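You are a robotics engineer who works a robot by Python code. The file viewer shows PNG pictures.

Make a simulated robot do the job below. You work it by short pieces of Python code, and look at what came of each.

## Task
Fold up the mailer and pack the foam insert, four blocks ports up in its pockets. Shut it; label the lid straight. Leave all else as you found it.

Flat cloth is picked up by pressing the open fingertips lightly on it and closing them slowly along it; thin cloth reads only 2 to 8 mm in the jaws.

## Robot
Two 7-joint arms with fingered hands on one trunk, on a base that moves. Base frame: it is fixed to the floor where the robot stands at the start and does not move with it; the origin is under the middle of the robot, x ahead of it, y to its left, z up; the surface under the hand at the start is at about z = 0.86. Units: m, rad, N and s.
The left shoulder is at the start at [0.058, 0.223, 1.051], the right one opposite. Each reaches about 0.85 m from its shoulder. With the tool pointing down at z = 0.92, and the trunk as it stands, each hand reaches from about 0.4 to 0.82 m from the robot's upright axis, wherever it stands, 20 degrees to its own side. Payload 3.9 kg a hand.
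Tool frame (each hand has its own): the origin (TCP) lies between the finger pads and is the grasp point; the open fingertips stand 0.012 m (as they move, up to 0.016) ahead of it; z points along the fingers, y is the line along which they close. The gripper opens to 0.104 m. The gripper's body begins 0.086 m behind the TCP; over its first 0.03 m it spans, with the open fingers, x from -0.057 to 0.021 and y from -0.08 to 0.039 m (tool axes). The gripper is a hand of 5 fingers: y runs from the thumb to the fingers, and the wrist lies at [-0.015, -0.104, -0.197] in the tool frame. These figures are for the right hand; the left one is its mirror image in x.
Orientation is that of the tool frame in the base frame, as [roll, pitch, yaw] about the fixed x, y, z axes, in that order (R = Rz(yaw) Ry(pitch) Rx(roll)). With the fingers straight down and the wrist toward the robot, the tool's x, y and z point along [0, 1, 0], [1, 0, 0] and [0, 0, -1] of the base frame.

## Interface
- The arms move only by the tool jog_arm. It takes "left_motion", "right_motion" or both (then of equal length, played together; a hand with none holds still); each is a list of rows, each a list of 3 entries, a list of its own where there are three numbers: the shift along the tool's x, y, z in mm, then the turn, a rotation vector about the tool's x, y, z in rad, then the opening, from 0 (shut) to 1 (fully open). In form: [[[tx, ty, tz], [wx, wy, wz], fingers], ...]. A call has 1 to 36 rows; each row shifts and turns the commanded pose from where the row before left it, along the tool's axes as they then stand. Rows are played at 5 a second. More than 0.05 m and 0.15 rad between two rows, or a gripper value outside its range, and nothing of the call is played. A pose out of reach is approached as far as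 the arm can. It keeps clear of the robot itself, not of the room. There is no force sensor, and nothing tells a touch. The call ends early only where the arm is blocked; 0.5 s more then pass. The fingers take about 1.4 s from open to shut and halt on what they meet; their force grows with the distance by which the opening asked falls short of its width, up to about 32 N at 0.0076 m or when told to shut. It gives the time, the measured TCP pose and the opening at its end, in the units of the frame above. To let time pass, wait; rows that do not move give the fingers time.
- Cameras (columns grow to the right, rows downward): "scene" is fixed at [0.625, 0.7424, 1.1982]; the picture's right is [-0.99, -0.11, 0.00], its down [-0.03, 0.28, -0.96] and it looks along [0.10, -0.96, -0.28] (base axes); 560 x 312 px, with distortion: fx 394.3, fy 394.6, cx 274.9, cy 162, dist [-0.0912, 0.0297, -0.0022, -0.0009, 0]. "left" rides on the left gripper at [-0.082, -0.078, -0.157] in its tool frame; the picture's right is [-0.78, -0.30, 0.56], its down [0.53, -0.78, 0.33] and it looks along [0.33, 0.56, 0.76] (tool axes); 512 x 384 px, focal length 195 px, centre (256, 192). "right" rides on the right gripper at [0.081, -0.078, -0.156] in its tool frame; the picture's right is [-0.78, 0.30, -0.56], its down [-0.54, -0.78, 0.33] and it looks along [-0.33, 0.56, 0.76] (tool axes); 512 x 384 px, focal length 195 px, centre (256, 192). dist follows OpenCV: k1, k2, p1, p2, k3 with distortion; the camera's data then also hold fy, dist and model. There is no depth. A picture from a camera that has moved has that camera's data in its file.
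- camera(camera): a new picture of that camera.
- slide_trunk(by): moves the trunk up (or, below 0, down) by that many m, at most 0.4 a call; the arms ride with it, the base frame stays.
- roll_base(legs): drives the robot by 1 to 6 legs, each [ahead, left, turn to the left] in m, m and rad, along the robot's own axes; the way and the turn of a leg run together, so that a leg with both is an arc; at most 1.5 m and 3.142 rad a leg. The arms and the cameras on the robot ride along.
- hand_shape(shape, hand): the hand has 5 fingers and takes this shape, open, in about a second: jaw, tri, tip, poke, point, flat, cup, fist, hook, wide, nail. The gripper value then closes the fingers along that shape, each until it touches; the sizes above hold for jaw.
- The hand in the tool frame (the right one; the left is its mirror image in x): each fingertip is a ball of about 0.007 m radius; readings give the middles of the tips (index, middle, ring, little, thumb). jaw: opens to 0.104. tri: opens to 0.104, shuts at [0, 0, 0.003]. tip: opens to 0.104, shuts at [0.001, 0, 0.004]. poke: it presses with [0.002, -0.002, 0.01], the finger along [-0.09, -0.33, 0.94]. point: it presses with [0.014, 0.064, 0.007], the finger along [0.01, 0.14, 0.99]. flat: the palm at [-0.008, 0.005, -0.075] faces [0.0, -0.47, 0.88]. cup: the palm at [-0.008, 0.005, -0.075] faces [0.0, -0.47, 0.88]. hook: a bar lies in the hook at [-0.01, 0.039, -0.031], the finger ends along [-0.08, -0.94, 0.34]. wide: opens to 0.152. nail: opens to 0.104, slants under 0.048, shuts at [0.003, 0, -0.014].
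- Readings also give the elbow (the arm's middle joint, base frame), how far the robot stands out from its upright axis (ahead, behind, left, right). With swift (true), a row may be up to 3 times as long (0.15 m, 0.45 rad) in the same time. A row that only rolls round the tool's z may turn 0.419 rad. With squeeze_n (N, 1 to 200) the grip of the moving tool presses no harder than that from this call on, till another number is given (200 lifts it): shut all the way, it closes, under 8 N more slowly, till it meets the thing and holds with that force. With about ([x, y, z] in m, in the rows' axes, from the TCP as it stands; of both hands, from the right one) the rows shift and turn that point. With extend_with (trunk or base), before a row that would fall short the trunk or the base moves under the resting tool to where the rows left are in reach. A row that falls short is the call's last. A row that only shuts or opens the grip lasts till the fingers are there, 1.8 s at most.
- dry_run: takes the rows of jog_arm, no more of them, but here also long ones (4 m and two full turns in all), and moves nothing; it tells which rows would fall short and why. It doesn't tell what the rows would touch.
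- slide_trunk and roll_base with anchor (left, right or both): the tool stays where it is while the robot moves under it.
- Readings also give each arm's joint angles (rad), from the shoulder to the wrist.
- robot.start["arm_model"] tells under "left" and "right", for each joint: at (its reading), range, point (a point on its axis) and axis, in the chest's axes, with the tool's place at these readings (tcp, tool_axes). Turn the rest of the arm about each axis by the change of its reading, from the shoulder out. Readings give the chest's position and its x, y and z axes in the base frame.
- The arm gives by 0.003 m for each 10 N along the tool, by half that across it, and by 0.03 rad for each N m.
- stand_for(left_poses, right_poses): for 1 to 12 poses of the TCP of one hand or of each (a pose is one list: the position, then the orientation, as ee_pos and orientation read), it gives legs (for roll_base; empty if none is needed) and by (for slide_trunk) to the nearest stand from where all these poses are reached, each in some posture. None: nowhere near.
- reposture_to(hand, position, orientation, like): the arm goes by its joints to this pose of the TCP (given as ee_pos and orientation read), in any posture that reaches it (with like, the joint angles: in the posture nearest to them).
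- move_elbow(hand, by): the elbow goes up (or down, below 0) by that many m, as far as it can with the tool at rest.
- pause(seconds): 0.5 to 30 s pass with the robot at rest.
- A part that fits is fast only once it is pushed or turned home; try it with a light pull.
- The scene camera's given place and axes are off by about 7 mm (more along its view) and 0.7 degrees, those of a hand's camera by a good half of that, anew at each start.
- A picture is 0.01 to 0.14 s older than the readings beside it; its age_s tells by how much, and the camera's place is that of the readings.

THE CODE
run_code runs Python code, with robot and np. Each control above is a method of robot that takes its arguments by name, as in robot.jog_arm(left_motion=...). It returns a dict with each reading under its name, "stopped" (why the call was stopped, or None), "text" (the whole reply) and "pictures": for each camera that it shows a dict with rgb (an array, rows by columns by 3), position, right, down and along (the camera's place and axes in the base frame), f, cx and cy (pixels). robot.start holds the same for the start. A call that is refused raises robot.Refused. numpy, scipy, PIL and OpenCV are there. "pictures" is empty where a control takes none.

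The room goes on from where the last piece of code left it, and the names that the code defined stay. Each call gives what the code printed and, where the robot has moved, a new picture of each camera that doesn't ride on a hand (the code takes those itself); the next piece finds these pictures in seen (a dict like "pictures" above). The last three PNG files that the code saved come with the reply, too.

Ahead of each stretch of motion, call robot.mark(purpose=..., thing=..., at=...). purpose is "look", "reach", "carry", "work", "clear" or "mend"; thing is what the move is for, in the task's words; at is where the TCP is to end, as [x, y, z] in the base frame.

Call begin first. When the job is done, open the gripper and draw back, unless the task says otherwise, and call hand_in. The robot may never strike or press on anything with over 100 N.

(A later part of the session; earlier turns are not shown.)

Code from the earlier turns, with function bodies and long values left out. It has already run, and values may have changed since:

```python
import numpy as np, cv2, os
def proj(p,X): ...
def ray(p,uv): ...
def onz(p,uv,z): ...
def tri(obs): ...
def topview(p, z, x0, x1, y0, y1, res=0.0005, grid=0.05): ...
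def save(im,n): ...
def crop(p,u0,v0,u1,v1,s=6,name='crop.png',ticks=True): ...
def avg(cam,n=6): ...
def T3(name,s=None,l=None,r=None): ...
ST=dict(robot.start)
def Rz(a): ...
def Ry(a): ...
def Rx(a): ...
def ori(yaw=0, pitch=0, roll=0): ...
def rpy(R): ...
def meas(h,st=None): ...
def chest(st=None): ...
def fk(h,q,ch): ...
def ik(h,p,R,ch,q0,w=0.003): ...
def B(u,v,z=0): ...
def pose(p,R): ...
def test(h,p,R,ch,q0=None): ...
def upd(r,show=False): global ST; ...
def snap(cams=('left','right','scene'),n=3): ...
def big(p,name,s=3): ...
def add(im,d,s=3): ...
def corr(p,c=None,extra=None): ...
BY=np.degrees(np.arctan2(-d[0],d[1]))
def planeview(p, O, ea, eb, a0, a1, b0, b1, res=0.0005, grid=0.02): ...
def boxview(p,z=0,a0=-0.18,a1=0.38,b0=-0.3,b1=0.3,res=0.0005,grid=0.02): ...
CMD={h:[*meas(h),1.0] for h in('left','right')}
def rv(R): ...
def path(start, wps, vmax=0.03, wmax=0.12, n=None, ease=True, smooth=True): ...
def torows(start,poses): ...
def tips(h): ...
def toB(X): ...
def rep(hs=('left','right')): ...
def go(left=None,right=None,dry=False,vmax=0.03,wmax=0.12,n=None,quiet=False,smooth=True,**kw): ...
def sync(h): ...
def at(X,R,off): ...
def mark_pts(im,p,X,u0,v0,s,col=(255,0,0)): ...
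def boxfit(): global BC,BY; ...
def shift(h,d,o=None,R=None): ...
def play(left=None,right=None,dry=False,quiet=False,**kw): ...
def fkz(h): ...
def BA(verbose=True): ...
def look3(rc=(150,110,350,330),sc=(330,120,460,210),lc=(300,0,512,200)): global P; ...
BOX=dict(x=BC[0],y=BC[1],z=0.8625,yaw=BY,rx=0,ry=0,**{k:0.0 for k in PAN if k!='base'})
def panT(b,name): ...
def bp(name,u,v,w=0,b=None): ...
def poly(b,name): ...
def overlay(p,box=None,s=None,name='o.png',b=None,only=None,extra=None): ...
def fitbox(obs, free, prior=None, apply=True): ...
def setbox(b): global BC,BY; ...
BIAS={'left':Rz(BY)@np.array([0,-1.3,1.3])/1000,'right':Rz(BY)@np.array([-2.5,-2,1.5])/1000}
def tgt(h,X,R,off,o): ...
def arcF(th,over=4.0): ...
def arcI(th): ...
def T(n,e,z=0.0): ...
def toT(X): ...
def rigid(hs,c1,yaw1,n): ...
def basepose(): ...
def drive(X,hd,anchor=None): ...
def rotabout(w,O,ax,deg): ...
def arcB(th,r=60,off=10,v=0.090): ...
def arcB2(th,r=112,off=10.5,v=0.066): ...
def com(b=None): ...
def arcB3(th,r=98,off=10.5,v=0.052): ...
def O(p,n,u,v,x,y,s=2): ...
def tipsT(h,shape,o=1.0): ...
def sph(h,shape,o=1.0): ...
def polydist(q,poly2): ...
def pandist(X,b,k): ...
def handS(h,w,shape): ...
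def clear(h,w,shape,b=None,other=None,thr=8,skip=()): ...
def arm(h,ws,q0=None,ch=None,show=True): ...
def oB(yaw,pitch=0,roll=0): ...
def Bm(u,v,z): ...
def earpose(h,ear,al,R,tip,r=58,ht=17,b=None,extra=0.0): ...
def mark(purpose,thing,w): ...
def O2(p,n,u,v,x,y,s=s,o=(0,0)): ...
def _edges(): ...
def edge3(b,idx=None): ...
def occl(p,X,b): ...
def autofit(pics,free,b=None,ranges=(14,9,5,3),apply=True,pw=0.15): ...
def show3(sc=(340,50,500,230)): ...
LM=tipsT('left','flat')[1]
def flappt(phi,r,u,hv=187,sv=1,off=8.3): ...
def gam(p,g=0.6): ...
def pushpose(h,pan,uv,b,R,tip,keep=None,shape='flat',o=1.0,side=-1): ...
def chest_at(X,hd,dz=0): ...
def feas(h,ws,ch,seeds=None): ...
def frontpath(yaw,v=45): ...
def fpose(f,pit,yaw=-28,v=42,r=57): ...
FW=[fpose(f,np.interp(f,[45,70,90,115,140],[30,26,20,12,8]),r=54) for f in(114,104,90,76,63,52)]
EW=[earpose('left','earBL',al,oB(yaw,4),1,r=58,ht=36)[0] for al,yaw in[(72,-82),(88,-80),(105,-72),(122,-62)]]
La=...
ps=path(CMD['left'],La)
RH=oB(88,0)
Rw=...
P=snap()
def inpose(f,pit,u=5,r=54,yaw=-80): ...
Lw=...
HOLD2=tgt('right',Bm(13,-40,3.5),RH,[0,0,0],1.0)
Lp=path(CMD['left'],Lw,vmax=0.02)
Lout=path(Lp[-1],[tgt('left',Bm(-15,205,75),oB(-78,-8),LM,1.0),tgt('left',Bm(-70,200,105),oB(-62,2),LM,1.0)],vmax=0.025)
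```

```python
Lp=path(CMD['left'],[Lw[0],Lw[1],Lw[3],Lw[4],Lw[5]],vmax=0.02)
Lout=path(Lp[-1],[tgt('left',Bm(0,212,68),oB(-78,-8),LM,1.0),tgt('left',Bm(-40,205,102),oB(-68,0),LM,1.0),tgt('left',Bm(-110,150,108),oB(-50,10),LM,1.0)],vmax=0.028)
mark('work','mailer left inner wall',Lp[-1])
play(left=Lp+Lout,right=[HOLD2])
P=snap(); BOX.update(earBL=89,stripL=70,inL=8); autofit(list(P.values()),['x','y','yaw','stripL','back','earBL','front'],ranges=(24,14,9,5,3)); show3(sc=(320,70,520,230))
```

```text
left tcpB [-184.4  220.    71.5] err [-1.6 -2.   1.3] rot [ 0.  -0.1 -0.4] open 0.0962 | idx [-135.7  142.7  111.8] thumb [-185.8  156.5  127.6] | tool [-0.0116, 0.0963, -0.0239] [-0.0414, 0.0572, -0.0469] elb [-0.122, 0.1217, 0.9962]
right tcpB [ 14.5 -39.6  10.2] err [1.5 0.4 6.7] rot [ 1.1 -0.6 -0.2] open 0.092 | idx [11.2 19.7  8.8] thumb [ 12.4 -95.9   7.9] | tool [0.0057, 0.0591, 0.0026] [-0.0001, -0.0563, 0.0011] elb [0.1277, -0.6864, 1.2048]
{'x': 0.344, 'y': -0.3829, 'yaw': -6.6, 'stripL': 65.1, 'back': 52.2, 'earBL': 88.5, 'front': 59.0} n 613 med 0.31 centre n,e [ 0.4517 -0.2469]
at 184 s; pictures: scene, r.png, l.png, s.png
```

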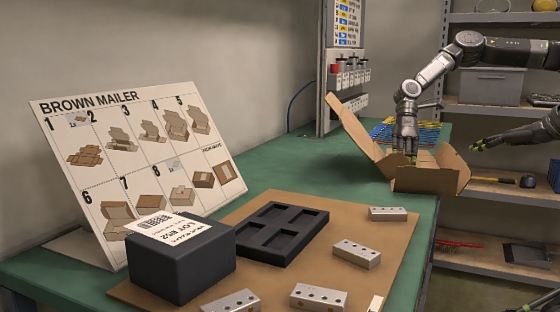

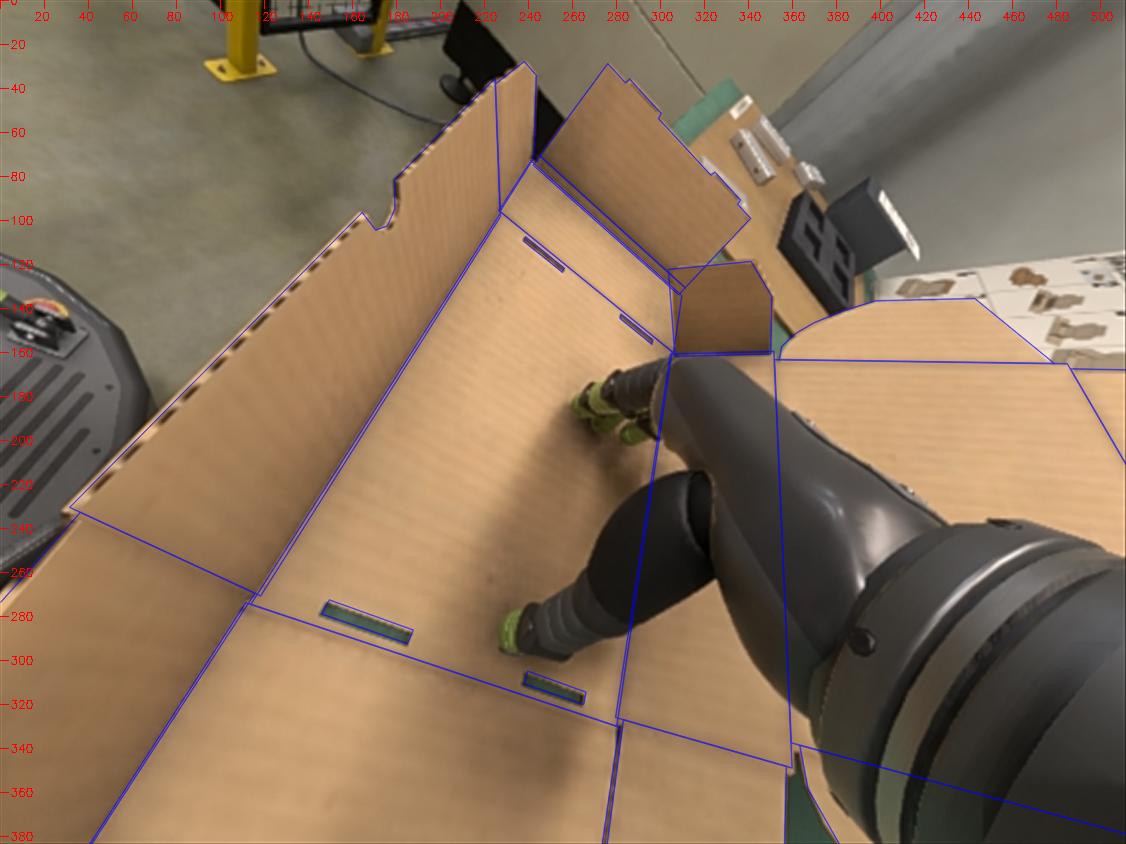

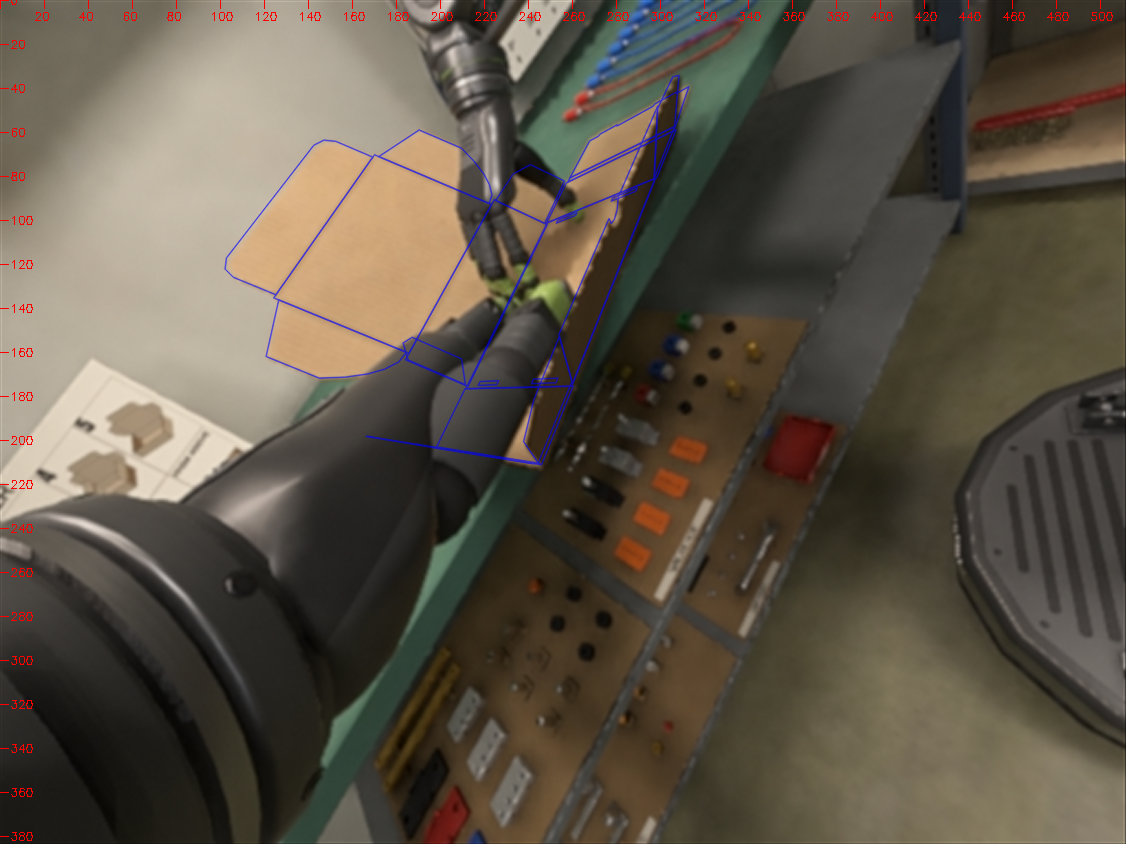

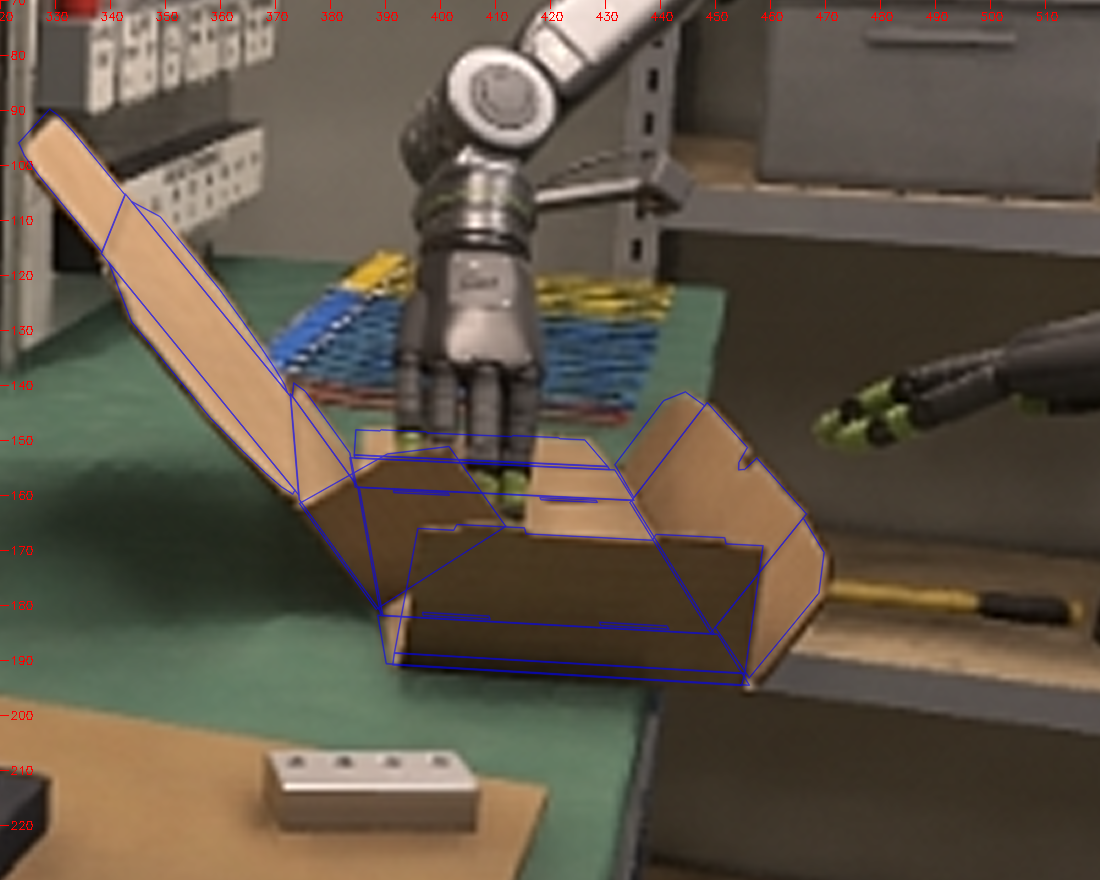

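```python
BIAS['left']=Rz(BY)@np.array([-0.0015,-0.002,0.0005])
La=[tgt('left',Bm(-148,85,70),oB(-35,20),LM,1.0),fpose(50,26,r=58),fpose(62,25,r=55)]
FW=[fpose(f,np.interp(f,[62,90,115,140,160],[25,20,12,4,-3]),r=55) for f in(74,87,100,111,120,128,135)]
Lp=path(CMD['left'],La)+FW
print([clear('left',w,'flat') for w in Lp[:9]])
mark('work','mailer front wall',FW[-1])
play(left=Lp); rep(['right']); print(ST['left_fingertips'])
P=snap(); BOX.update(front=133); autofit(list(P.values()),['x','y','yaw','front','earFL','stripL'],ranges=(20,14,9,5,3)); show3(sc=(320,70,520,230))
```

```text
[[], [], [], [], [], [], [], ['front:ringT 7'], ['front:ringT -3']]
left tcpB [-140.5   80.2   16.4] err [-2.2 -2.3  3.4] rot [-0.2 -0.4 -0.3] open 0.0962 | idx [-63.9  25.7  50.3] thumb [-114.4   19.1   69. ] | tool [-0.0116, 0.0963, -0.0239] [-0.0414, 0.0572, -0.0469] elb [-0.0759, -0.058, 0.8816]
right tcpB [ 13.7 -40.5   9.7] err [ 1.9 -1.   6.2] rot [ 1.  -0.7 -0.3] open 0.0914 | idx [10.6 18.8  8.2] thumb [ 10.6 -96.3   6.4] | tool [0.0057, 0.0591, 0.0026] [0.0007, -0.0559, 0.0022] elb [0.1248, -0.6844, 1.2056]
[[-0.0116, 0.0963, -0.0239], [0.0095, 0.1059, -0.0181], [0.0336, 0.0982, -0.0247], [0.0542, 0.0737, -0.0333], [-0.0414, 0.0572, -0.0469]]
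{'x': 0.3422, 'y': -0.3821, 'yaw': -7.2, 'front': 130.2, 'earFL': -0.3, 'stripL': 65.6} n 513 med 0.29 centre n,e [ 0.4497 -0.2467]
at 188 s; pictures: scene, r.png, l.png, s.png
```

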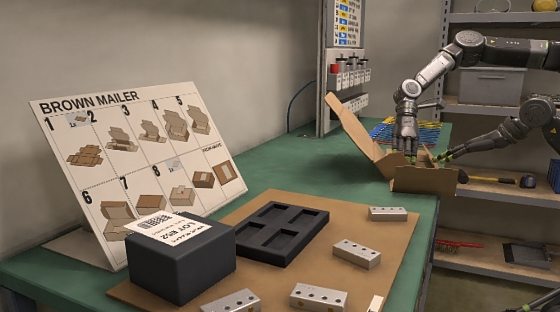

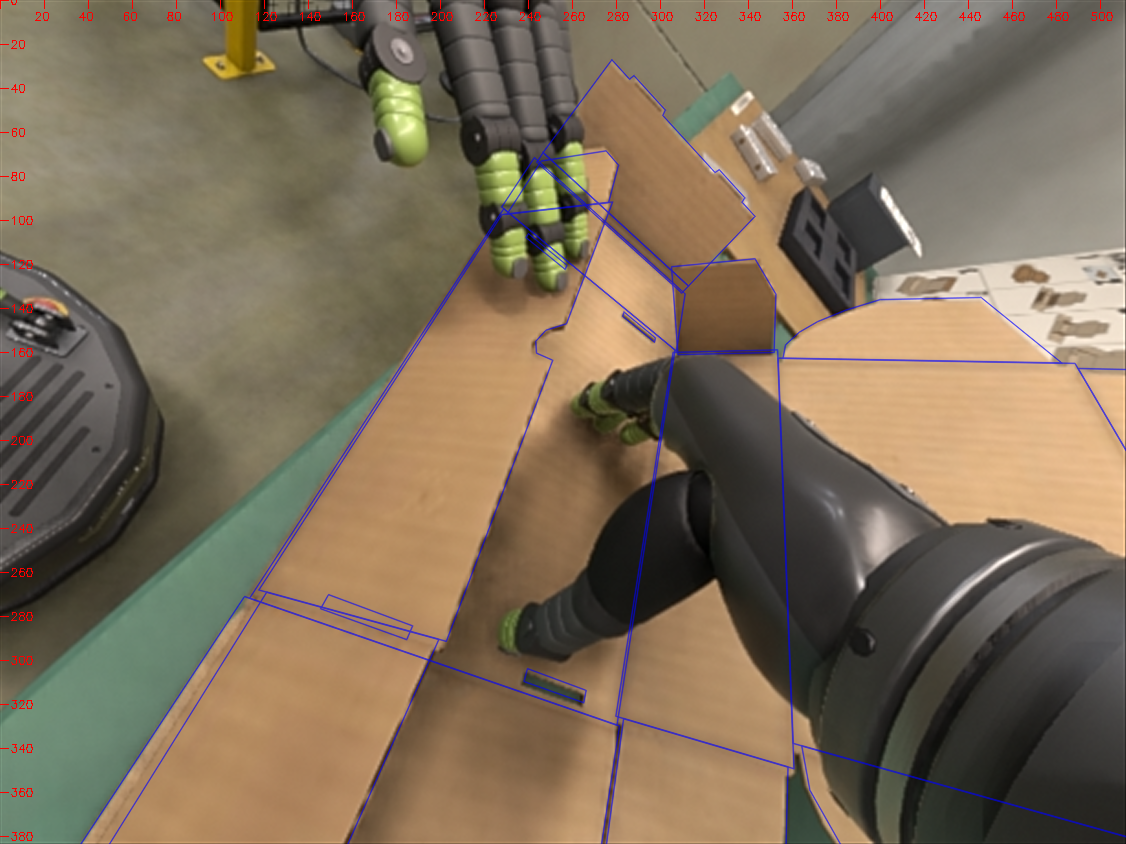

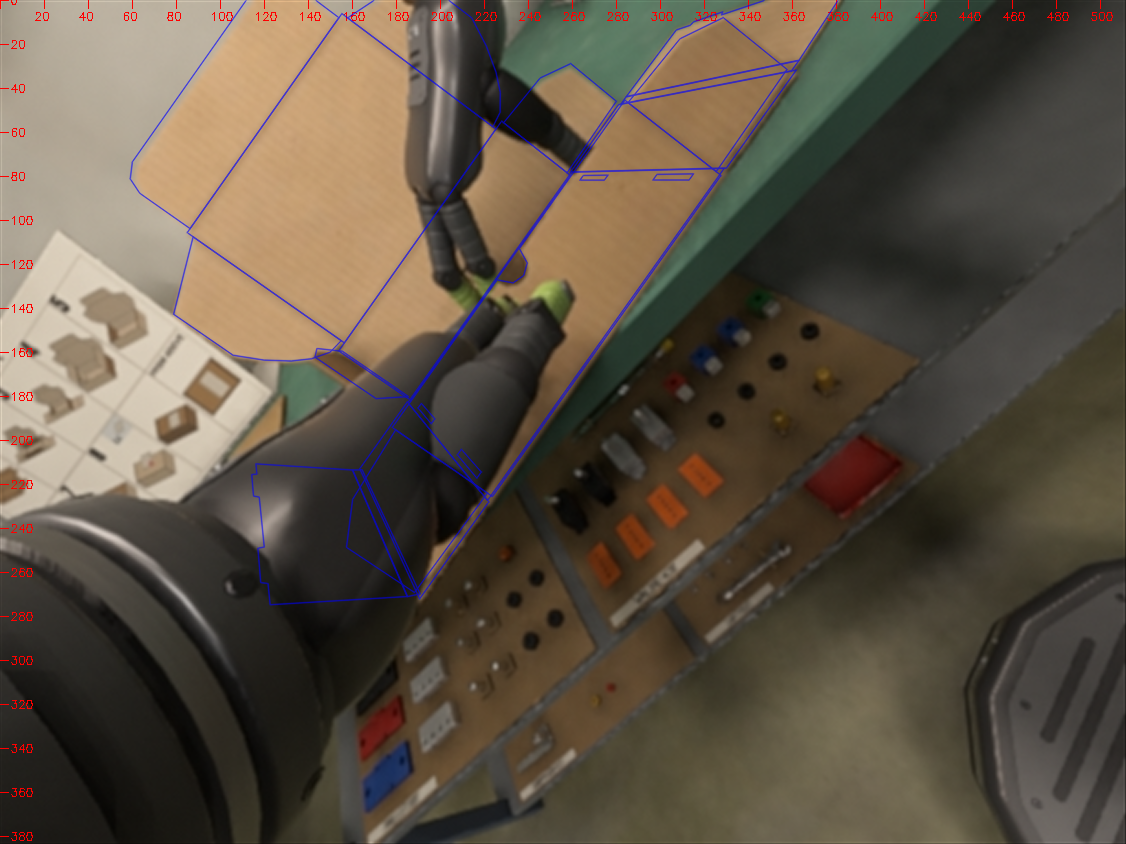

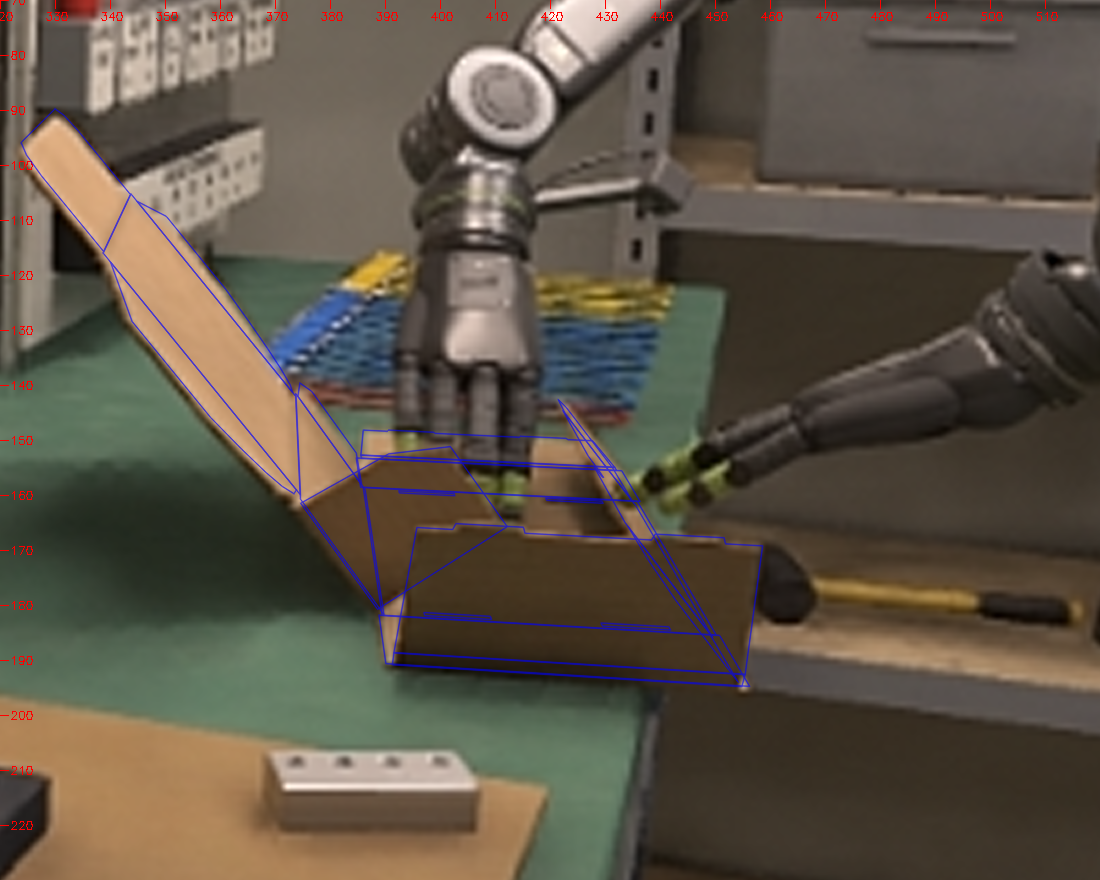

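```python
FW=[fpose(f,np.interp(f,[62,90,115,140,160],[25,20,12,4,-3]),r=56) for f in(140,146,151)]
mark('work','mailer front wall',FW[-1])
play(left=FW); rep(['right']); print(ST['left_fingertips'])
P=snap(); BOX.update(front=143); autofit(list(P.values()),['x','y','yaw','front','earFL','earFR'],ranges=(20,14,9,5,3)); overlay(P['right'],name='r.png',s=2.2)
```

```text
left tcpB [-132.3   81.5   17.5] err [-3.7 -2.1  5. ] rot [-0.6 -1.5 -0.5] open 0.0962 | idx [-53.9  25.6  44.2] thumb [-103.1   18.2   65.8] | tool [-0.0116, 0.0963, -0.0239] [-0.0414, 0.0572, -0.0469] elb [-0.0498, -0.0668, 0.8913]
right tcpB [ 15.3 -40.6   9.9] err [ 1.3 -0.7  6.4] rot [ 1.2 -0.8 -0.6] open 0.0931 | idx [11.8 18.7  8.6] thumb [ 13.6 -96.6   6.4] | tool [0.0057, 0.0591, 0.0026] [-0.0003, -0.0561, 0.0022] elb [0.1253, -0.6851, 1.205]
[[-0.0116, 0.0963, -0.0239], [0.0111, 0.108, -0.0221], [0.0321, 0.0972, -0.0241], [0.0537, 0.0729, -0.0326], [-0.0414, 0.0572, -0.0469]]
{'x': 0.3451, 'y': -0.3823, 'yaw': -7.7, 'front': 139.2, 'earFL': -11.8, 'earFR': -11.4} n 493 med 0.32 centre n,e [ 0.4525 -0.2459]
at 190 s; pictures: scene, r.png
```

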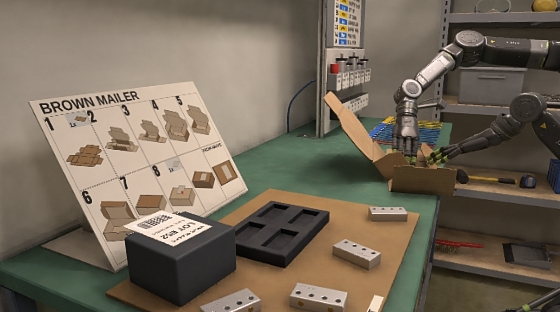

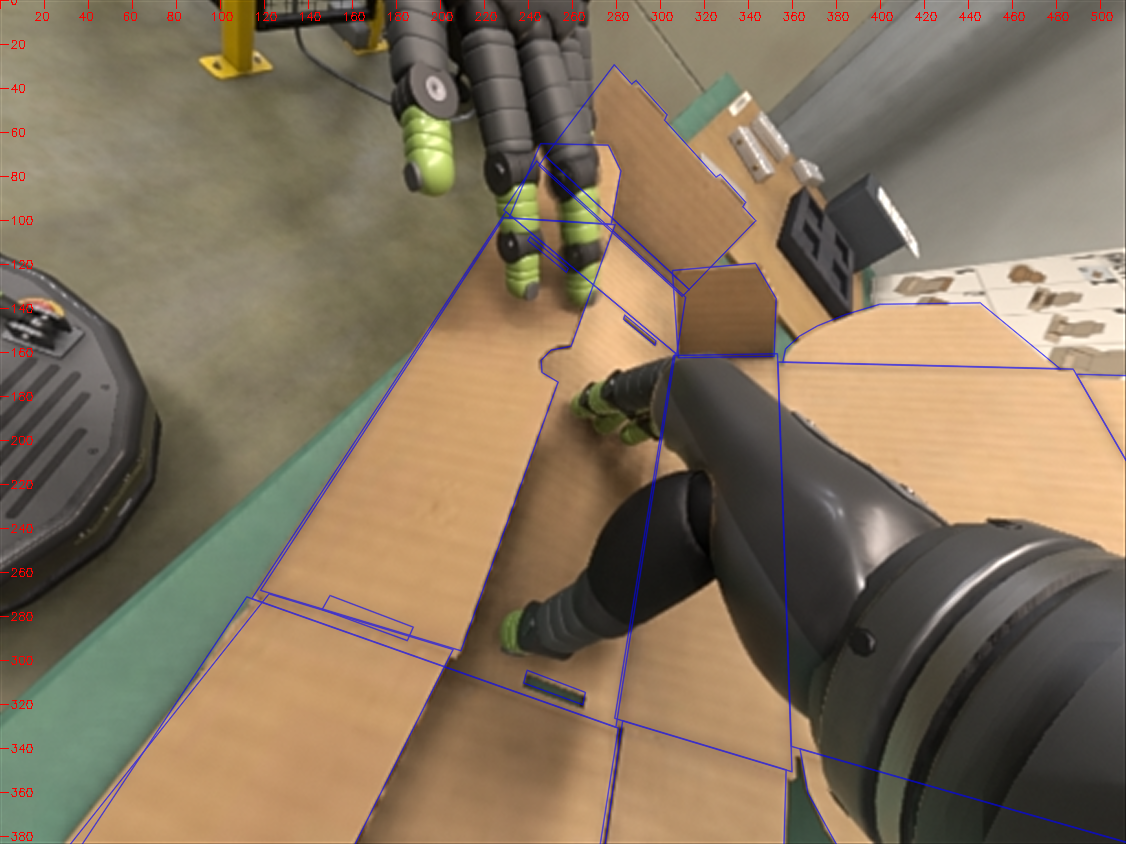

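```python
FW=[fpose(f,np.interp(f,[62,90,115,140,160],[22,18,12,4,-3]),r=55) for f in(140,128,114,100,86,73,62)]
mark('clear','mailer front wall',FW[-1])
play(left=FW); rep(['right'])
P=snap(); BOX.update(front=72,earFL=0,earFR=0); autofit(list(P.values()),['x','y','yaw','front','earFL','earFR','stripL'],ranges=(20,14,9,5,3)); show3(sc=(320,70,520,230))
```

```text
left tcpB [-196.2   75.5  -10.6] err [-1.1 -1.   5.3] rot [-0.7 -1.9  0.2] open 0.0962 | idx [-132.6   28.3   50.2] thumb [-186.4   22.9   55.1] | tool [-0.0116, 0.0963, -0.0239] [-0.0414, 0.0572, -0.0469] elb [-0.2125, -0.0208, 0.8762]
right tcpB [ 13.1 -40.5  10. ] err [ 1.6 -0.5  6.5] rot [ 1.2 -0.8 -0.6] open 0.0917 | idx [ 9.1 18.7  8.7] thumb [ 11.9 -96.6   6.5] | tool [0.0057, 0.0591, 0.0026] [-0.0003, -0.0561, 0.0022] elb [0.1253, -0.6851, 1.205]
{'x': 0.3464, 'y': -0.3823, 'yaw': -7.6, 'front': 67.8, 'earFL': 0.2, 'earFR': -2.5, 'stripL': 65.6} n 567 med 0.28 centre n,e [ 0.4537 -0.2455]
at 192 s; pictures: scene, r.png, l.png, s.png
```

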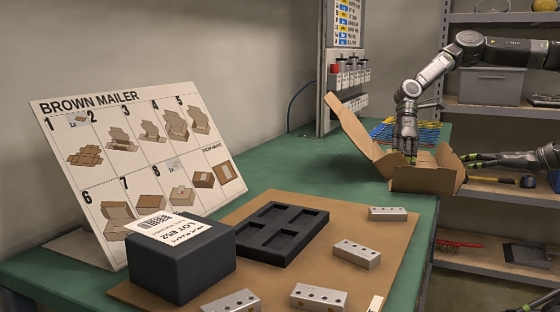

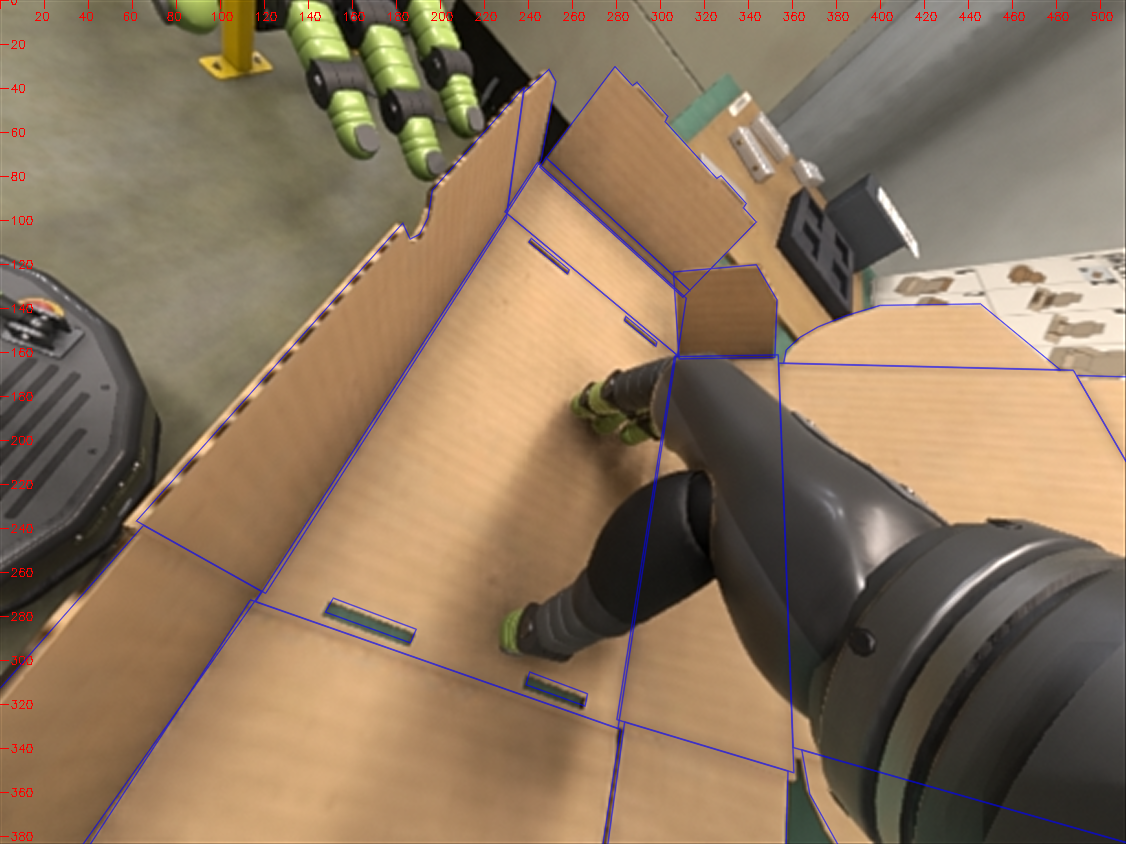

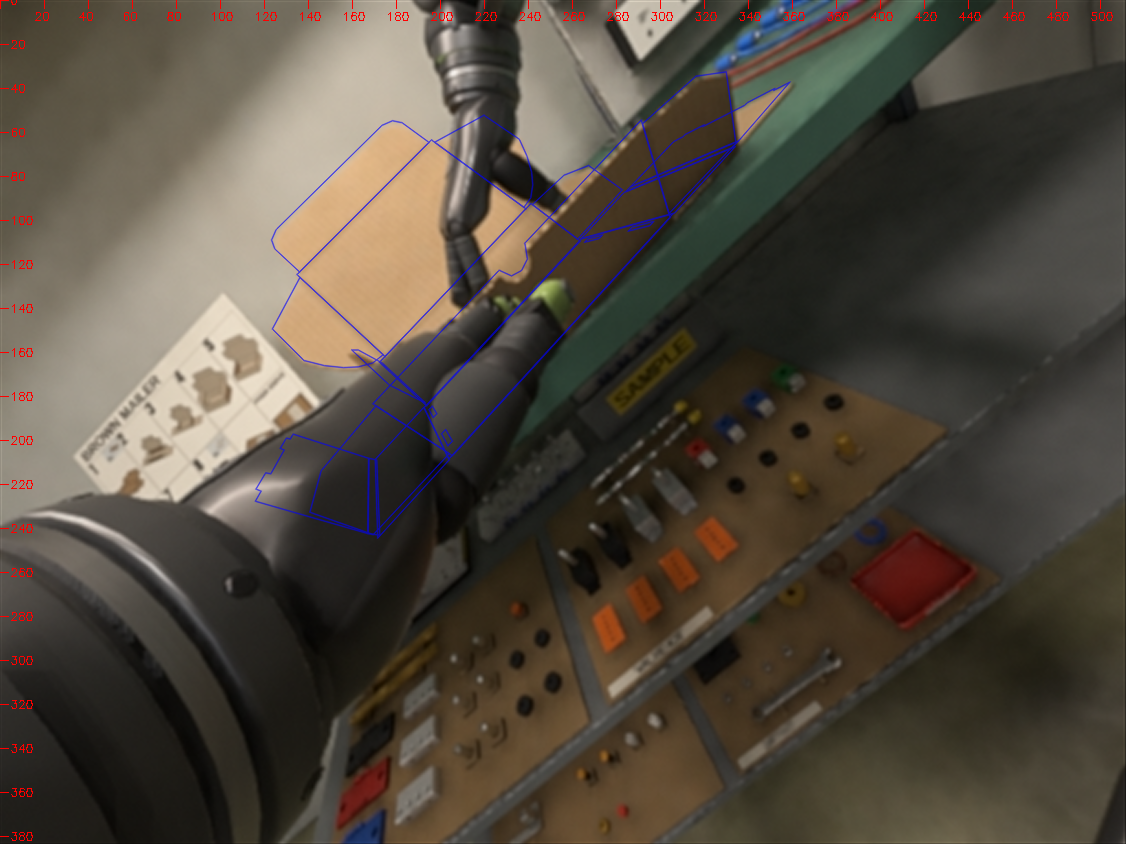

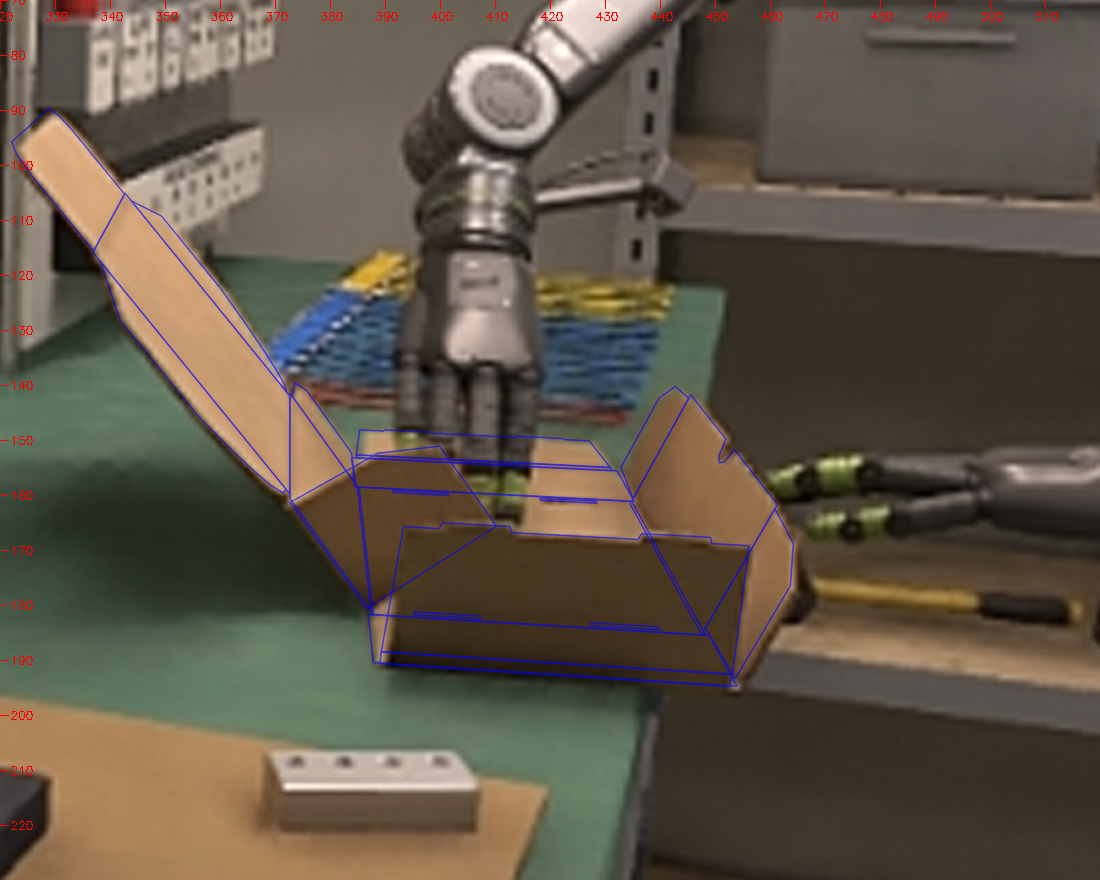

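```python
BOX.update(earFL=0,earFR=0)
def minclear(h,w,shape,b,pans):
    X,r,lab=handS(h,w,shape); return {k:(pandist(X,b,k)-r*1000).min() for k in pans}
def earsearch(h,ear,als,wallang,obst,other,yaws,pits,hts,r=56,shape='flat',tipsel=(0,1,2)):
    su=1 if ear[3]=='B' else -1; sv=1 if ear[4]=='L' else -1; wall='back' if su>0 else 'front'
    Y,r2,_=handS(*other); layers=[]
    for al,wa in zip(als,wallang):
        b=dict(BOX); b[ear]=al; b[wall]=wa; L=[]
        for yaw in yaws:
            for pit in pits:
                R=oB(yaw,pit); Rp,t=panT(b,ear); T_=tipsT(h,shape)@R.T; tip=max(tipsel,key=lambda i:T_[i]@Rp[:,2])
                for ht in hts:
                    w=tgt(h,bp(ear,su*(76.5+ht),sv*(115+r),-9.5,b),R,tipsT(h,shape)[tip],1.0)
                    c=minclear(h,w,shape,b,[ear]+obst); X,rr,_=handS(h,w,shape)
                    dh=(np.linalg.norm(X[:,None]-Y,axis=-1)-rr[:,None]-r2).min()*1000
                    cost=3*max(0,-c[ear]-0.5)**2+sum(max(0,6-c[k])**2 for k in obst)+max(0,18-dh)**2+0.01*(ht-hts[0])**2
                    L.append((cost,yaw,pit,ht,tip,w,min(c[k] for k in obst),c[ear],dh))
        layers.append(L)
    tot=np.array([x[0] for x in layers[0]]); back=[]
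    for A,Bq in zip(layers,layers[1:]):
        pa=np.array([[x[1],x[2],x[3]] for x in A],float); pb=np.array([[x[1],x[2],x[3]] for x in Bq],float)
        tr=(((pa[:,None]-pb)**2)*[0.02,0.03,0.02]).sum(-1); M=tot[:,None]+tr; back.append(M.argmin(0)); tot=M.min(0)+[x[0] for x in Bq]
    i=tot.argmin(); sel=[i]
    for bk in back[::-1]: i=bk[i]; sel.append(i)
    out=[L[i] for L,i in zip(layers,sel[::-1])]
    for al,x in zip(als,out): print(al,'yaw,pit,h,tip',x[1:5],'clear',np.round(x[6:],0),(toB(x[5][0]+BIAS[h]+x[5][1]@tipsT(h,shape)[x[4]])*1000).round())
    return [x[5] for x in out]
BIAS['left']=Rz(BY)@np.array([-0.001,-0.0015,0.001])
als=[0,15,30,50,70,90,110,130,150,166]; wa=[68,76,78,76,72,68,66,64,62,60]
EW=earsearch('left','earFL',als,wa,['front','inL','sideL','earBL','base'],('right',CMD['right'],'jaw'),range(0,-141,-10),range(-45,11,8),[24,32,40,48])
_=arm('left',EW)
```

```text
0 yaw,pit,h,tip (-50, -29, 40, 2) clear [ 14.  -1. 162.] [-99. 171.  33.]
15 yaw,pit,h,tip (-60, -37, 40, 2) clear [  6.  -0. 155.] [-80. 171.  39.]
30 yaw,pit,h,tip (-60, -37, 32, 2) clear [  8.  -0. 143.] [-63. 168.  34.]
50 yaw,pit,h,tip (-60, -37, 24, 2) clear [ 13.  -0. 126.] [-46. 157.  31.]
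70 yaw,pit,h,tip (-60, -37, 24, 0) clear [ 12.   0. 114.] [-37. 142.  37.]
90 yaw,pit,h,tip (-60, -37, 24, 0) clear [25.  0. 95.] [-34. 123.  42.]
110 yaw,pit,h,tip (-60, -37, 24, 0) clear [13. -0. 78.] [-36. 104.  43.]
130 yaw,pit,h,tip (-60, -37, 24, 0) clear [16. -0. 62.] [-44.  85.  41.]
150 yaw,pit,h,tip (-60, -37, 24, 0) clear [18. -0. 55.] [-57.  71.  36.]
166 yaw,pit,h,tip (-60, -37, 24, 0) clear [ 7. -0. 57.] [-70.  63.  30.]
left [ 0.79  0.62 -0.56  1.9   1.05 -1.99 -0.22] err 0.1 0.0 elbB [-393.  374.  131.] wrB [-172.  231.  281.]
left [ 1.04  0.62 -0.82  1.71  1.14 -1.99 -0.36] err 0.0 0.0 elbB [-352.  376.  183.] wrB [-123.  213.  298.]
left [ 1.07  0.58 -0.84  1.63  1.11 -1.97 -0.39] err 0.0 0.0 elbB [-342.  366.  185.] wrB [-106.  209.  293.]
left [ 1.09  0.53 -0.87  1.55  1.09 -1.95 -0.41] err 0.0 0.0 elbB [-329.  353.  187.] wrB [-89. 199. 290.]
left [ 1.19  0.44 -0.9   1.29  1.05 -1.9  -0.55] err 0.0 0.0 elbB [-302.  329.  208.] wrB [-40. 205. 295.]
left [ 1.21  0.4  -0.9   1.28  1.05 -1.91 -0.52] err 0.0 0.0 elbB [-295.  318.  210.] wrB [-37. 186. 300.]
left [ 1.21  0.37 -0.91  1.29  1.04 -1.92 -0.47] err 0.0 0.0 elbB [-290.  308.  208.] wrB [-39. 167. 302.]
left [ 1.19  0.35 -0.91  1.34  1.04 -1.93 -0.42] err 0.0 0.0 elbB [-290.  302.  203.] wrB [-47. 149. 300.]
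left [ 1.16  0.34 -0.92  1.4   1.04 -1.94 -0.36] err 0.0 0.0 elbB [-292.  301.  195.] wrB [-60. 134. 295.]
left [ 1.13  0.35 -0.92  1.47  1.04 -1.95 -0.32] err 0.0 0.0 elbB [-297.  302.  186.] wrB [-73. 126. 289.]
left [ 1.13  0.35 -0.92  1.47  1.04 -1.95 -0.32] err 0.0 0.0 elbB [-297.  302.  186.] wrB [-73. 126. 289.]
at 192 s; pictures: none, as the robot has not moved
```

```python
RE=oB(-58,-35); LR=tipsT('left','flat')[2]
def epose(al,wa,ht,tip,r=56,R=RE): return pushpose('left','earFL',(-(76.5+ht),115+r),dict(BOX,front=wa,earFL=al),R,tip)
EW=[epose(-12,68,38,2),epose(0,68,36,2),epose(15,74,34,2),epose(30,76,30,2),epose(50,74,26,2),epose(70,71,25,1),epose(90,68,24,1,52),epose(110,66,24,0),epose(130,64,23,0),epose(150,62,21,0),epose(167,60,20,0)]
for w in EW: print((toB(w[0]+BIAS['left']+w[1]@LM)*1000).round())
La=[tgt('left',Bm(-145,90,55),oB(-38,0),LM,1.0),tgt('left',Bm(-138,145,35),oB(-52,-25),LM,1.0),EW[0]]
ps=path(CMD['left'],La)
print([clear('left',w,'flat') for w in ps])
pe=path(ps[-1],EW[1:],vmax=0.016)
play(left=ps+pe,dry=True)
```

```text
[-131.  151.   16.]
[-118.  155.   19.]
[-97. 156.  25.]
[-80. 152.  24.]
[-64. 142.  26.]
[-38. 142.  39.]
[-37. 131.  40.]
[-13. 111.  35.]
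[-20.  93.  32.]
[-32.  78.  25.]
[-46.  70.  18.]
[['front:ringT 8'], [], [], [], [], [], [], [], [], [], ['earFL:litT 1'], ['earFL:litT -2']]
28 rows: ['every row is in reach']
at 194 s; pictures: scene
```

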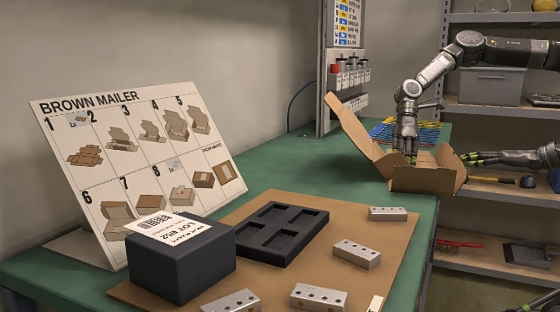

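```python
pts=[(-138,150,18),(-118,154,20),(-97,155,24),(-78,152,26),(-55,148,30),(-30,141,34),(-14,128,35),(-12,118,35)]
EW=[tgt('left',Bm(*q),RE,LM,1.0) for q in pts]
for w in EW:
    al=next(a for a in range(-20,180) if minclear('left',w,'flat',dict(BOX,front=72,earFL=a),['earFL'])['earFL']>0 and (np.linalg.inv(panT(dict(BOX,front=72,earFL=a),'earFL')[0])@(w[0]+w[1]@LM-bp('earFL',-100,115,0,dict(BOX,front=72,earFL=a))))[2]<0)
    print(al,clear('left',w,'flat',dict(BOX,front=72,earFL=al)))
La=[tgt('left',Bm(-145,90,55),oB(-38,0),LM,1.0),tgt('left',Bm(-146,138,32),oB(-52,-25),LM,1.0),EW[0]]
ps=path(CMD['left'],La); pe=path(ps[-1],EW[1:],vmax=0.016)
mark('reach','mailer front-left ear',ps[-1]); play(left=ps,quiet=True)
mark('work','mailer front-left ear',pe[-1]); play(left=pe); rep(['right'])
P=snap(); BOX.update(earFL=100); autofit(list(P.values()),['x','y','yaw','front','earFL','stripL'],ranges=(20,14,9,5,3)); show3(sc=(320,70,520,230))
```

```text
-20 ['earFL:litT 3']
-3 ['earFL:ring 0']
17 ['earFL:ring 1', 'inL:lit 3']
34 ['earFL:ringT 0', 'inL:lit 6']
54 ['earFL:midT 1']
75 ['earFL:idxT 0']
94 ['earFL:idxT 1']
104 ['earFL:idxT 0']
left tcpB [-75.  194.6  79.1] err [-2.6 -1.9  0.7] rot [ 0.1 -0.1 -0.2] open 0.0962 | idx [-35.9 109.6  45. ] thumb [-71.4 110.   84.5] | tool [-0.0115, 0.0955, -0.0255] [-0.0414, 0.0572, -0.0469] elb [0.0983, -0.0099, 1.0937]
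right tcpB [ 13.4 -40.9  10. ] err [ 3.2 -0.7  6.5] rot [ 1.3 -0.6 -0.2] open 0.1021 | idx [ 9.1 18.3  8.8] thumb [  12.3 -100.3    6.7] | tool [0.0057, 0.0591, 0.0026] [-0.0002, -0.0595, 0.0019] elb [0.1266, -0.6859, 1.2039]
{'x': 0.3454, 'y': -0.3824, 'yaw': -7.7, 'front': 78.1, 'earFL': 108.4, 'stripL': 66.7} n 394 med 0.32 centre n,e [ 0.4528 -0.246 ]
at 201 s; pictures: scene, r.png, l.png, s.png
```

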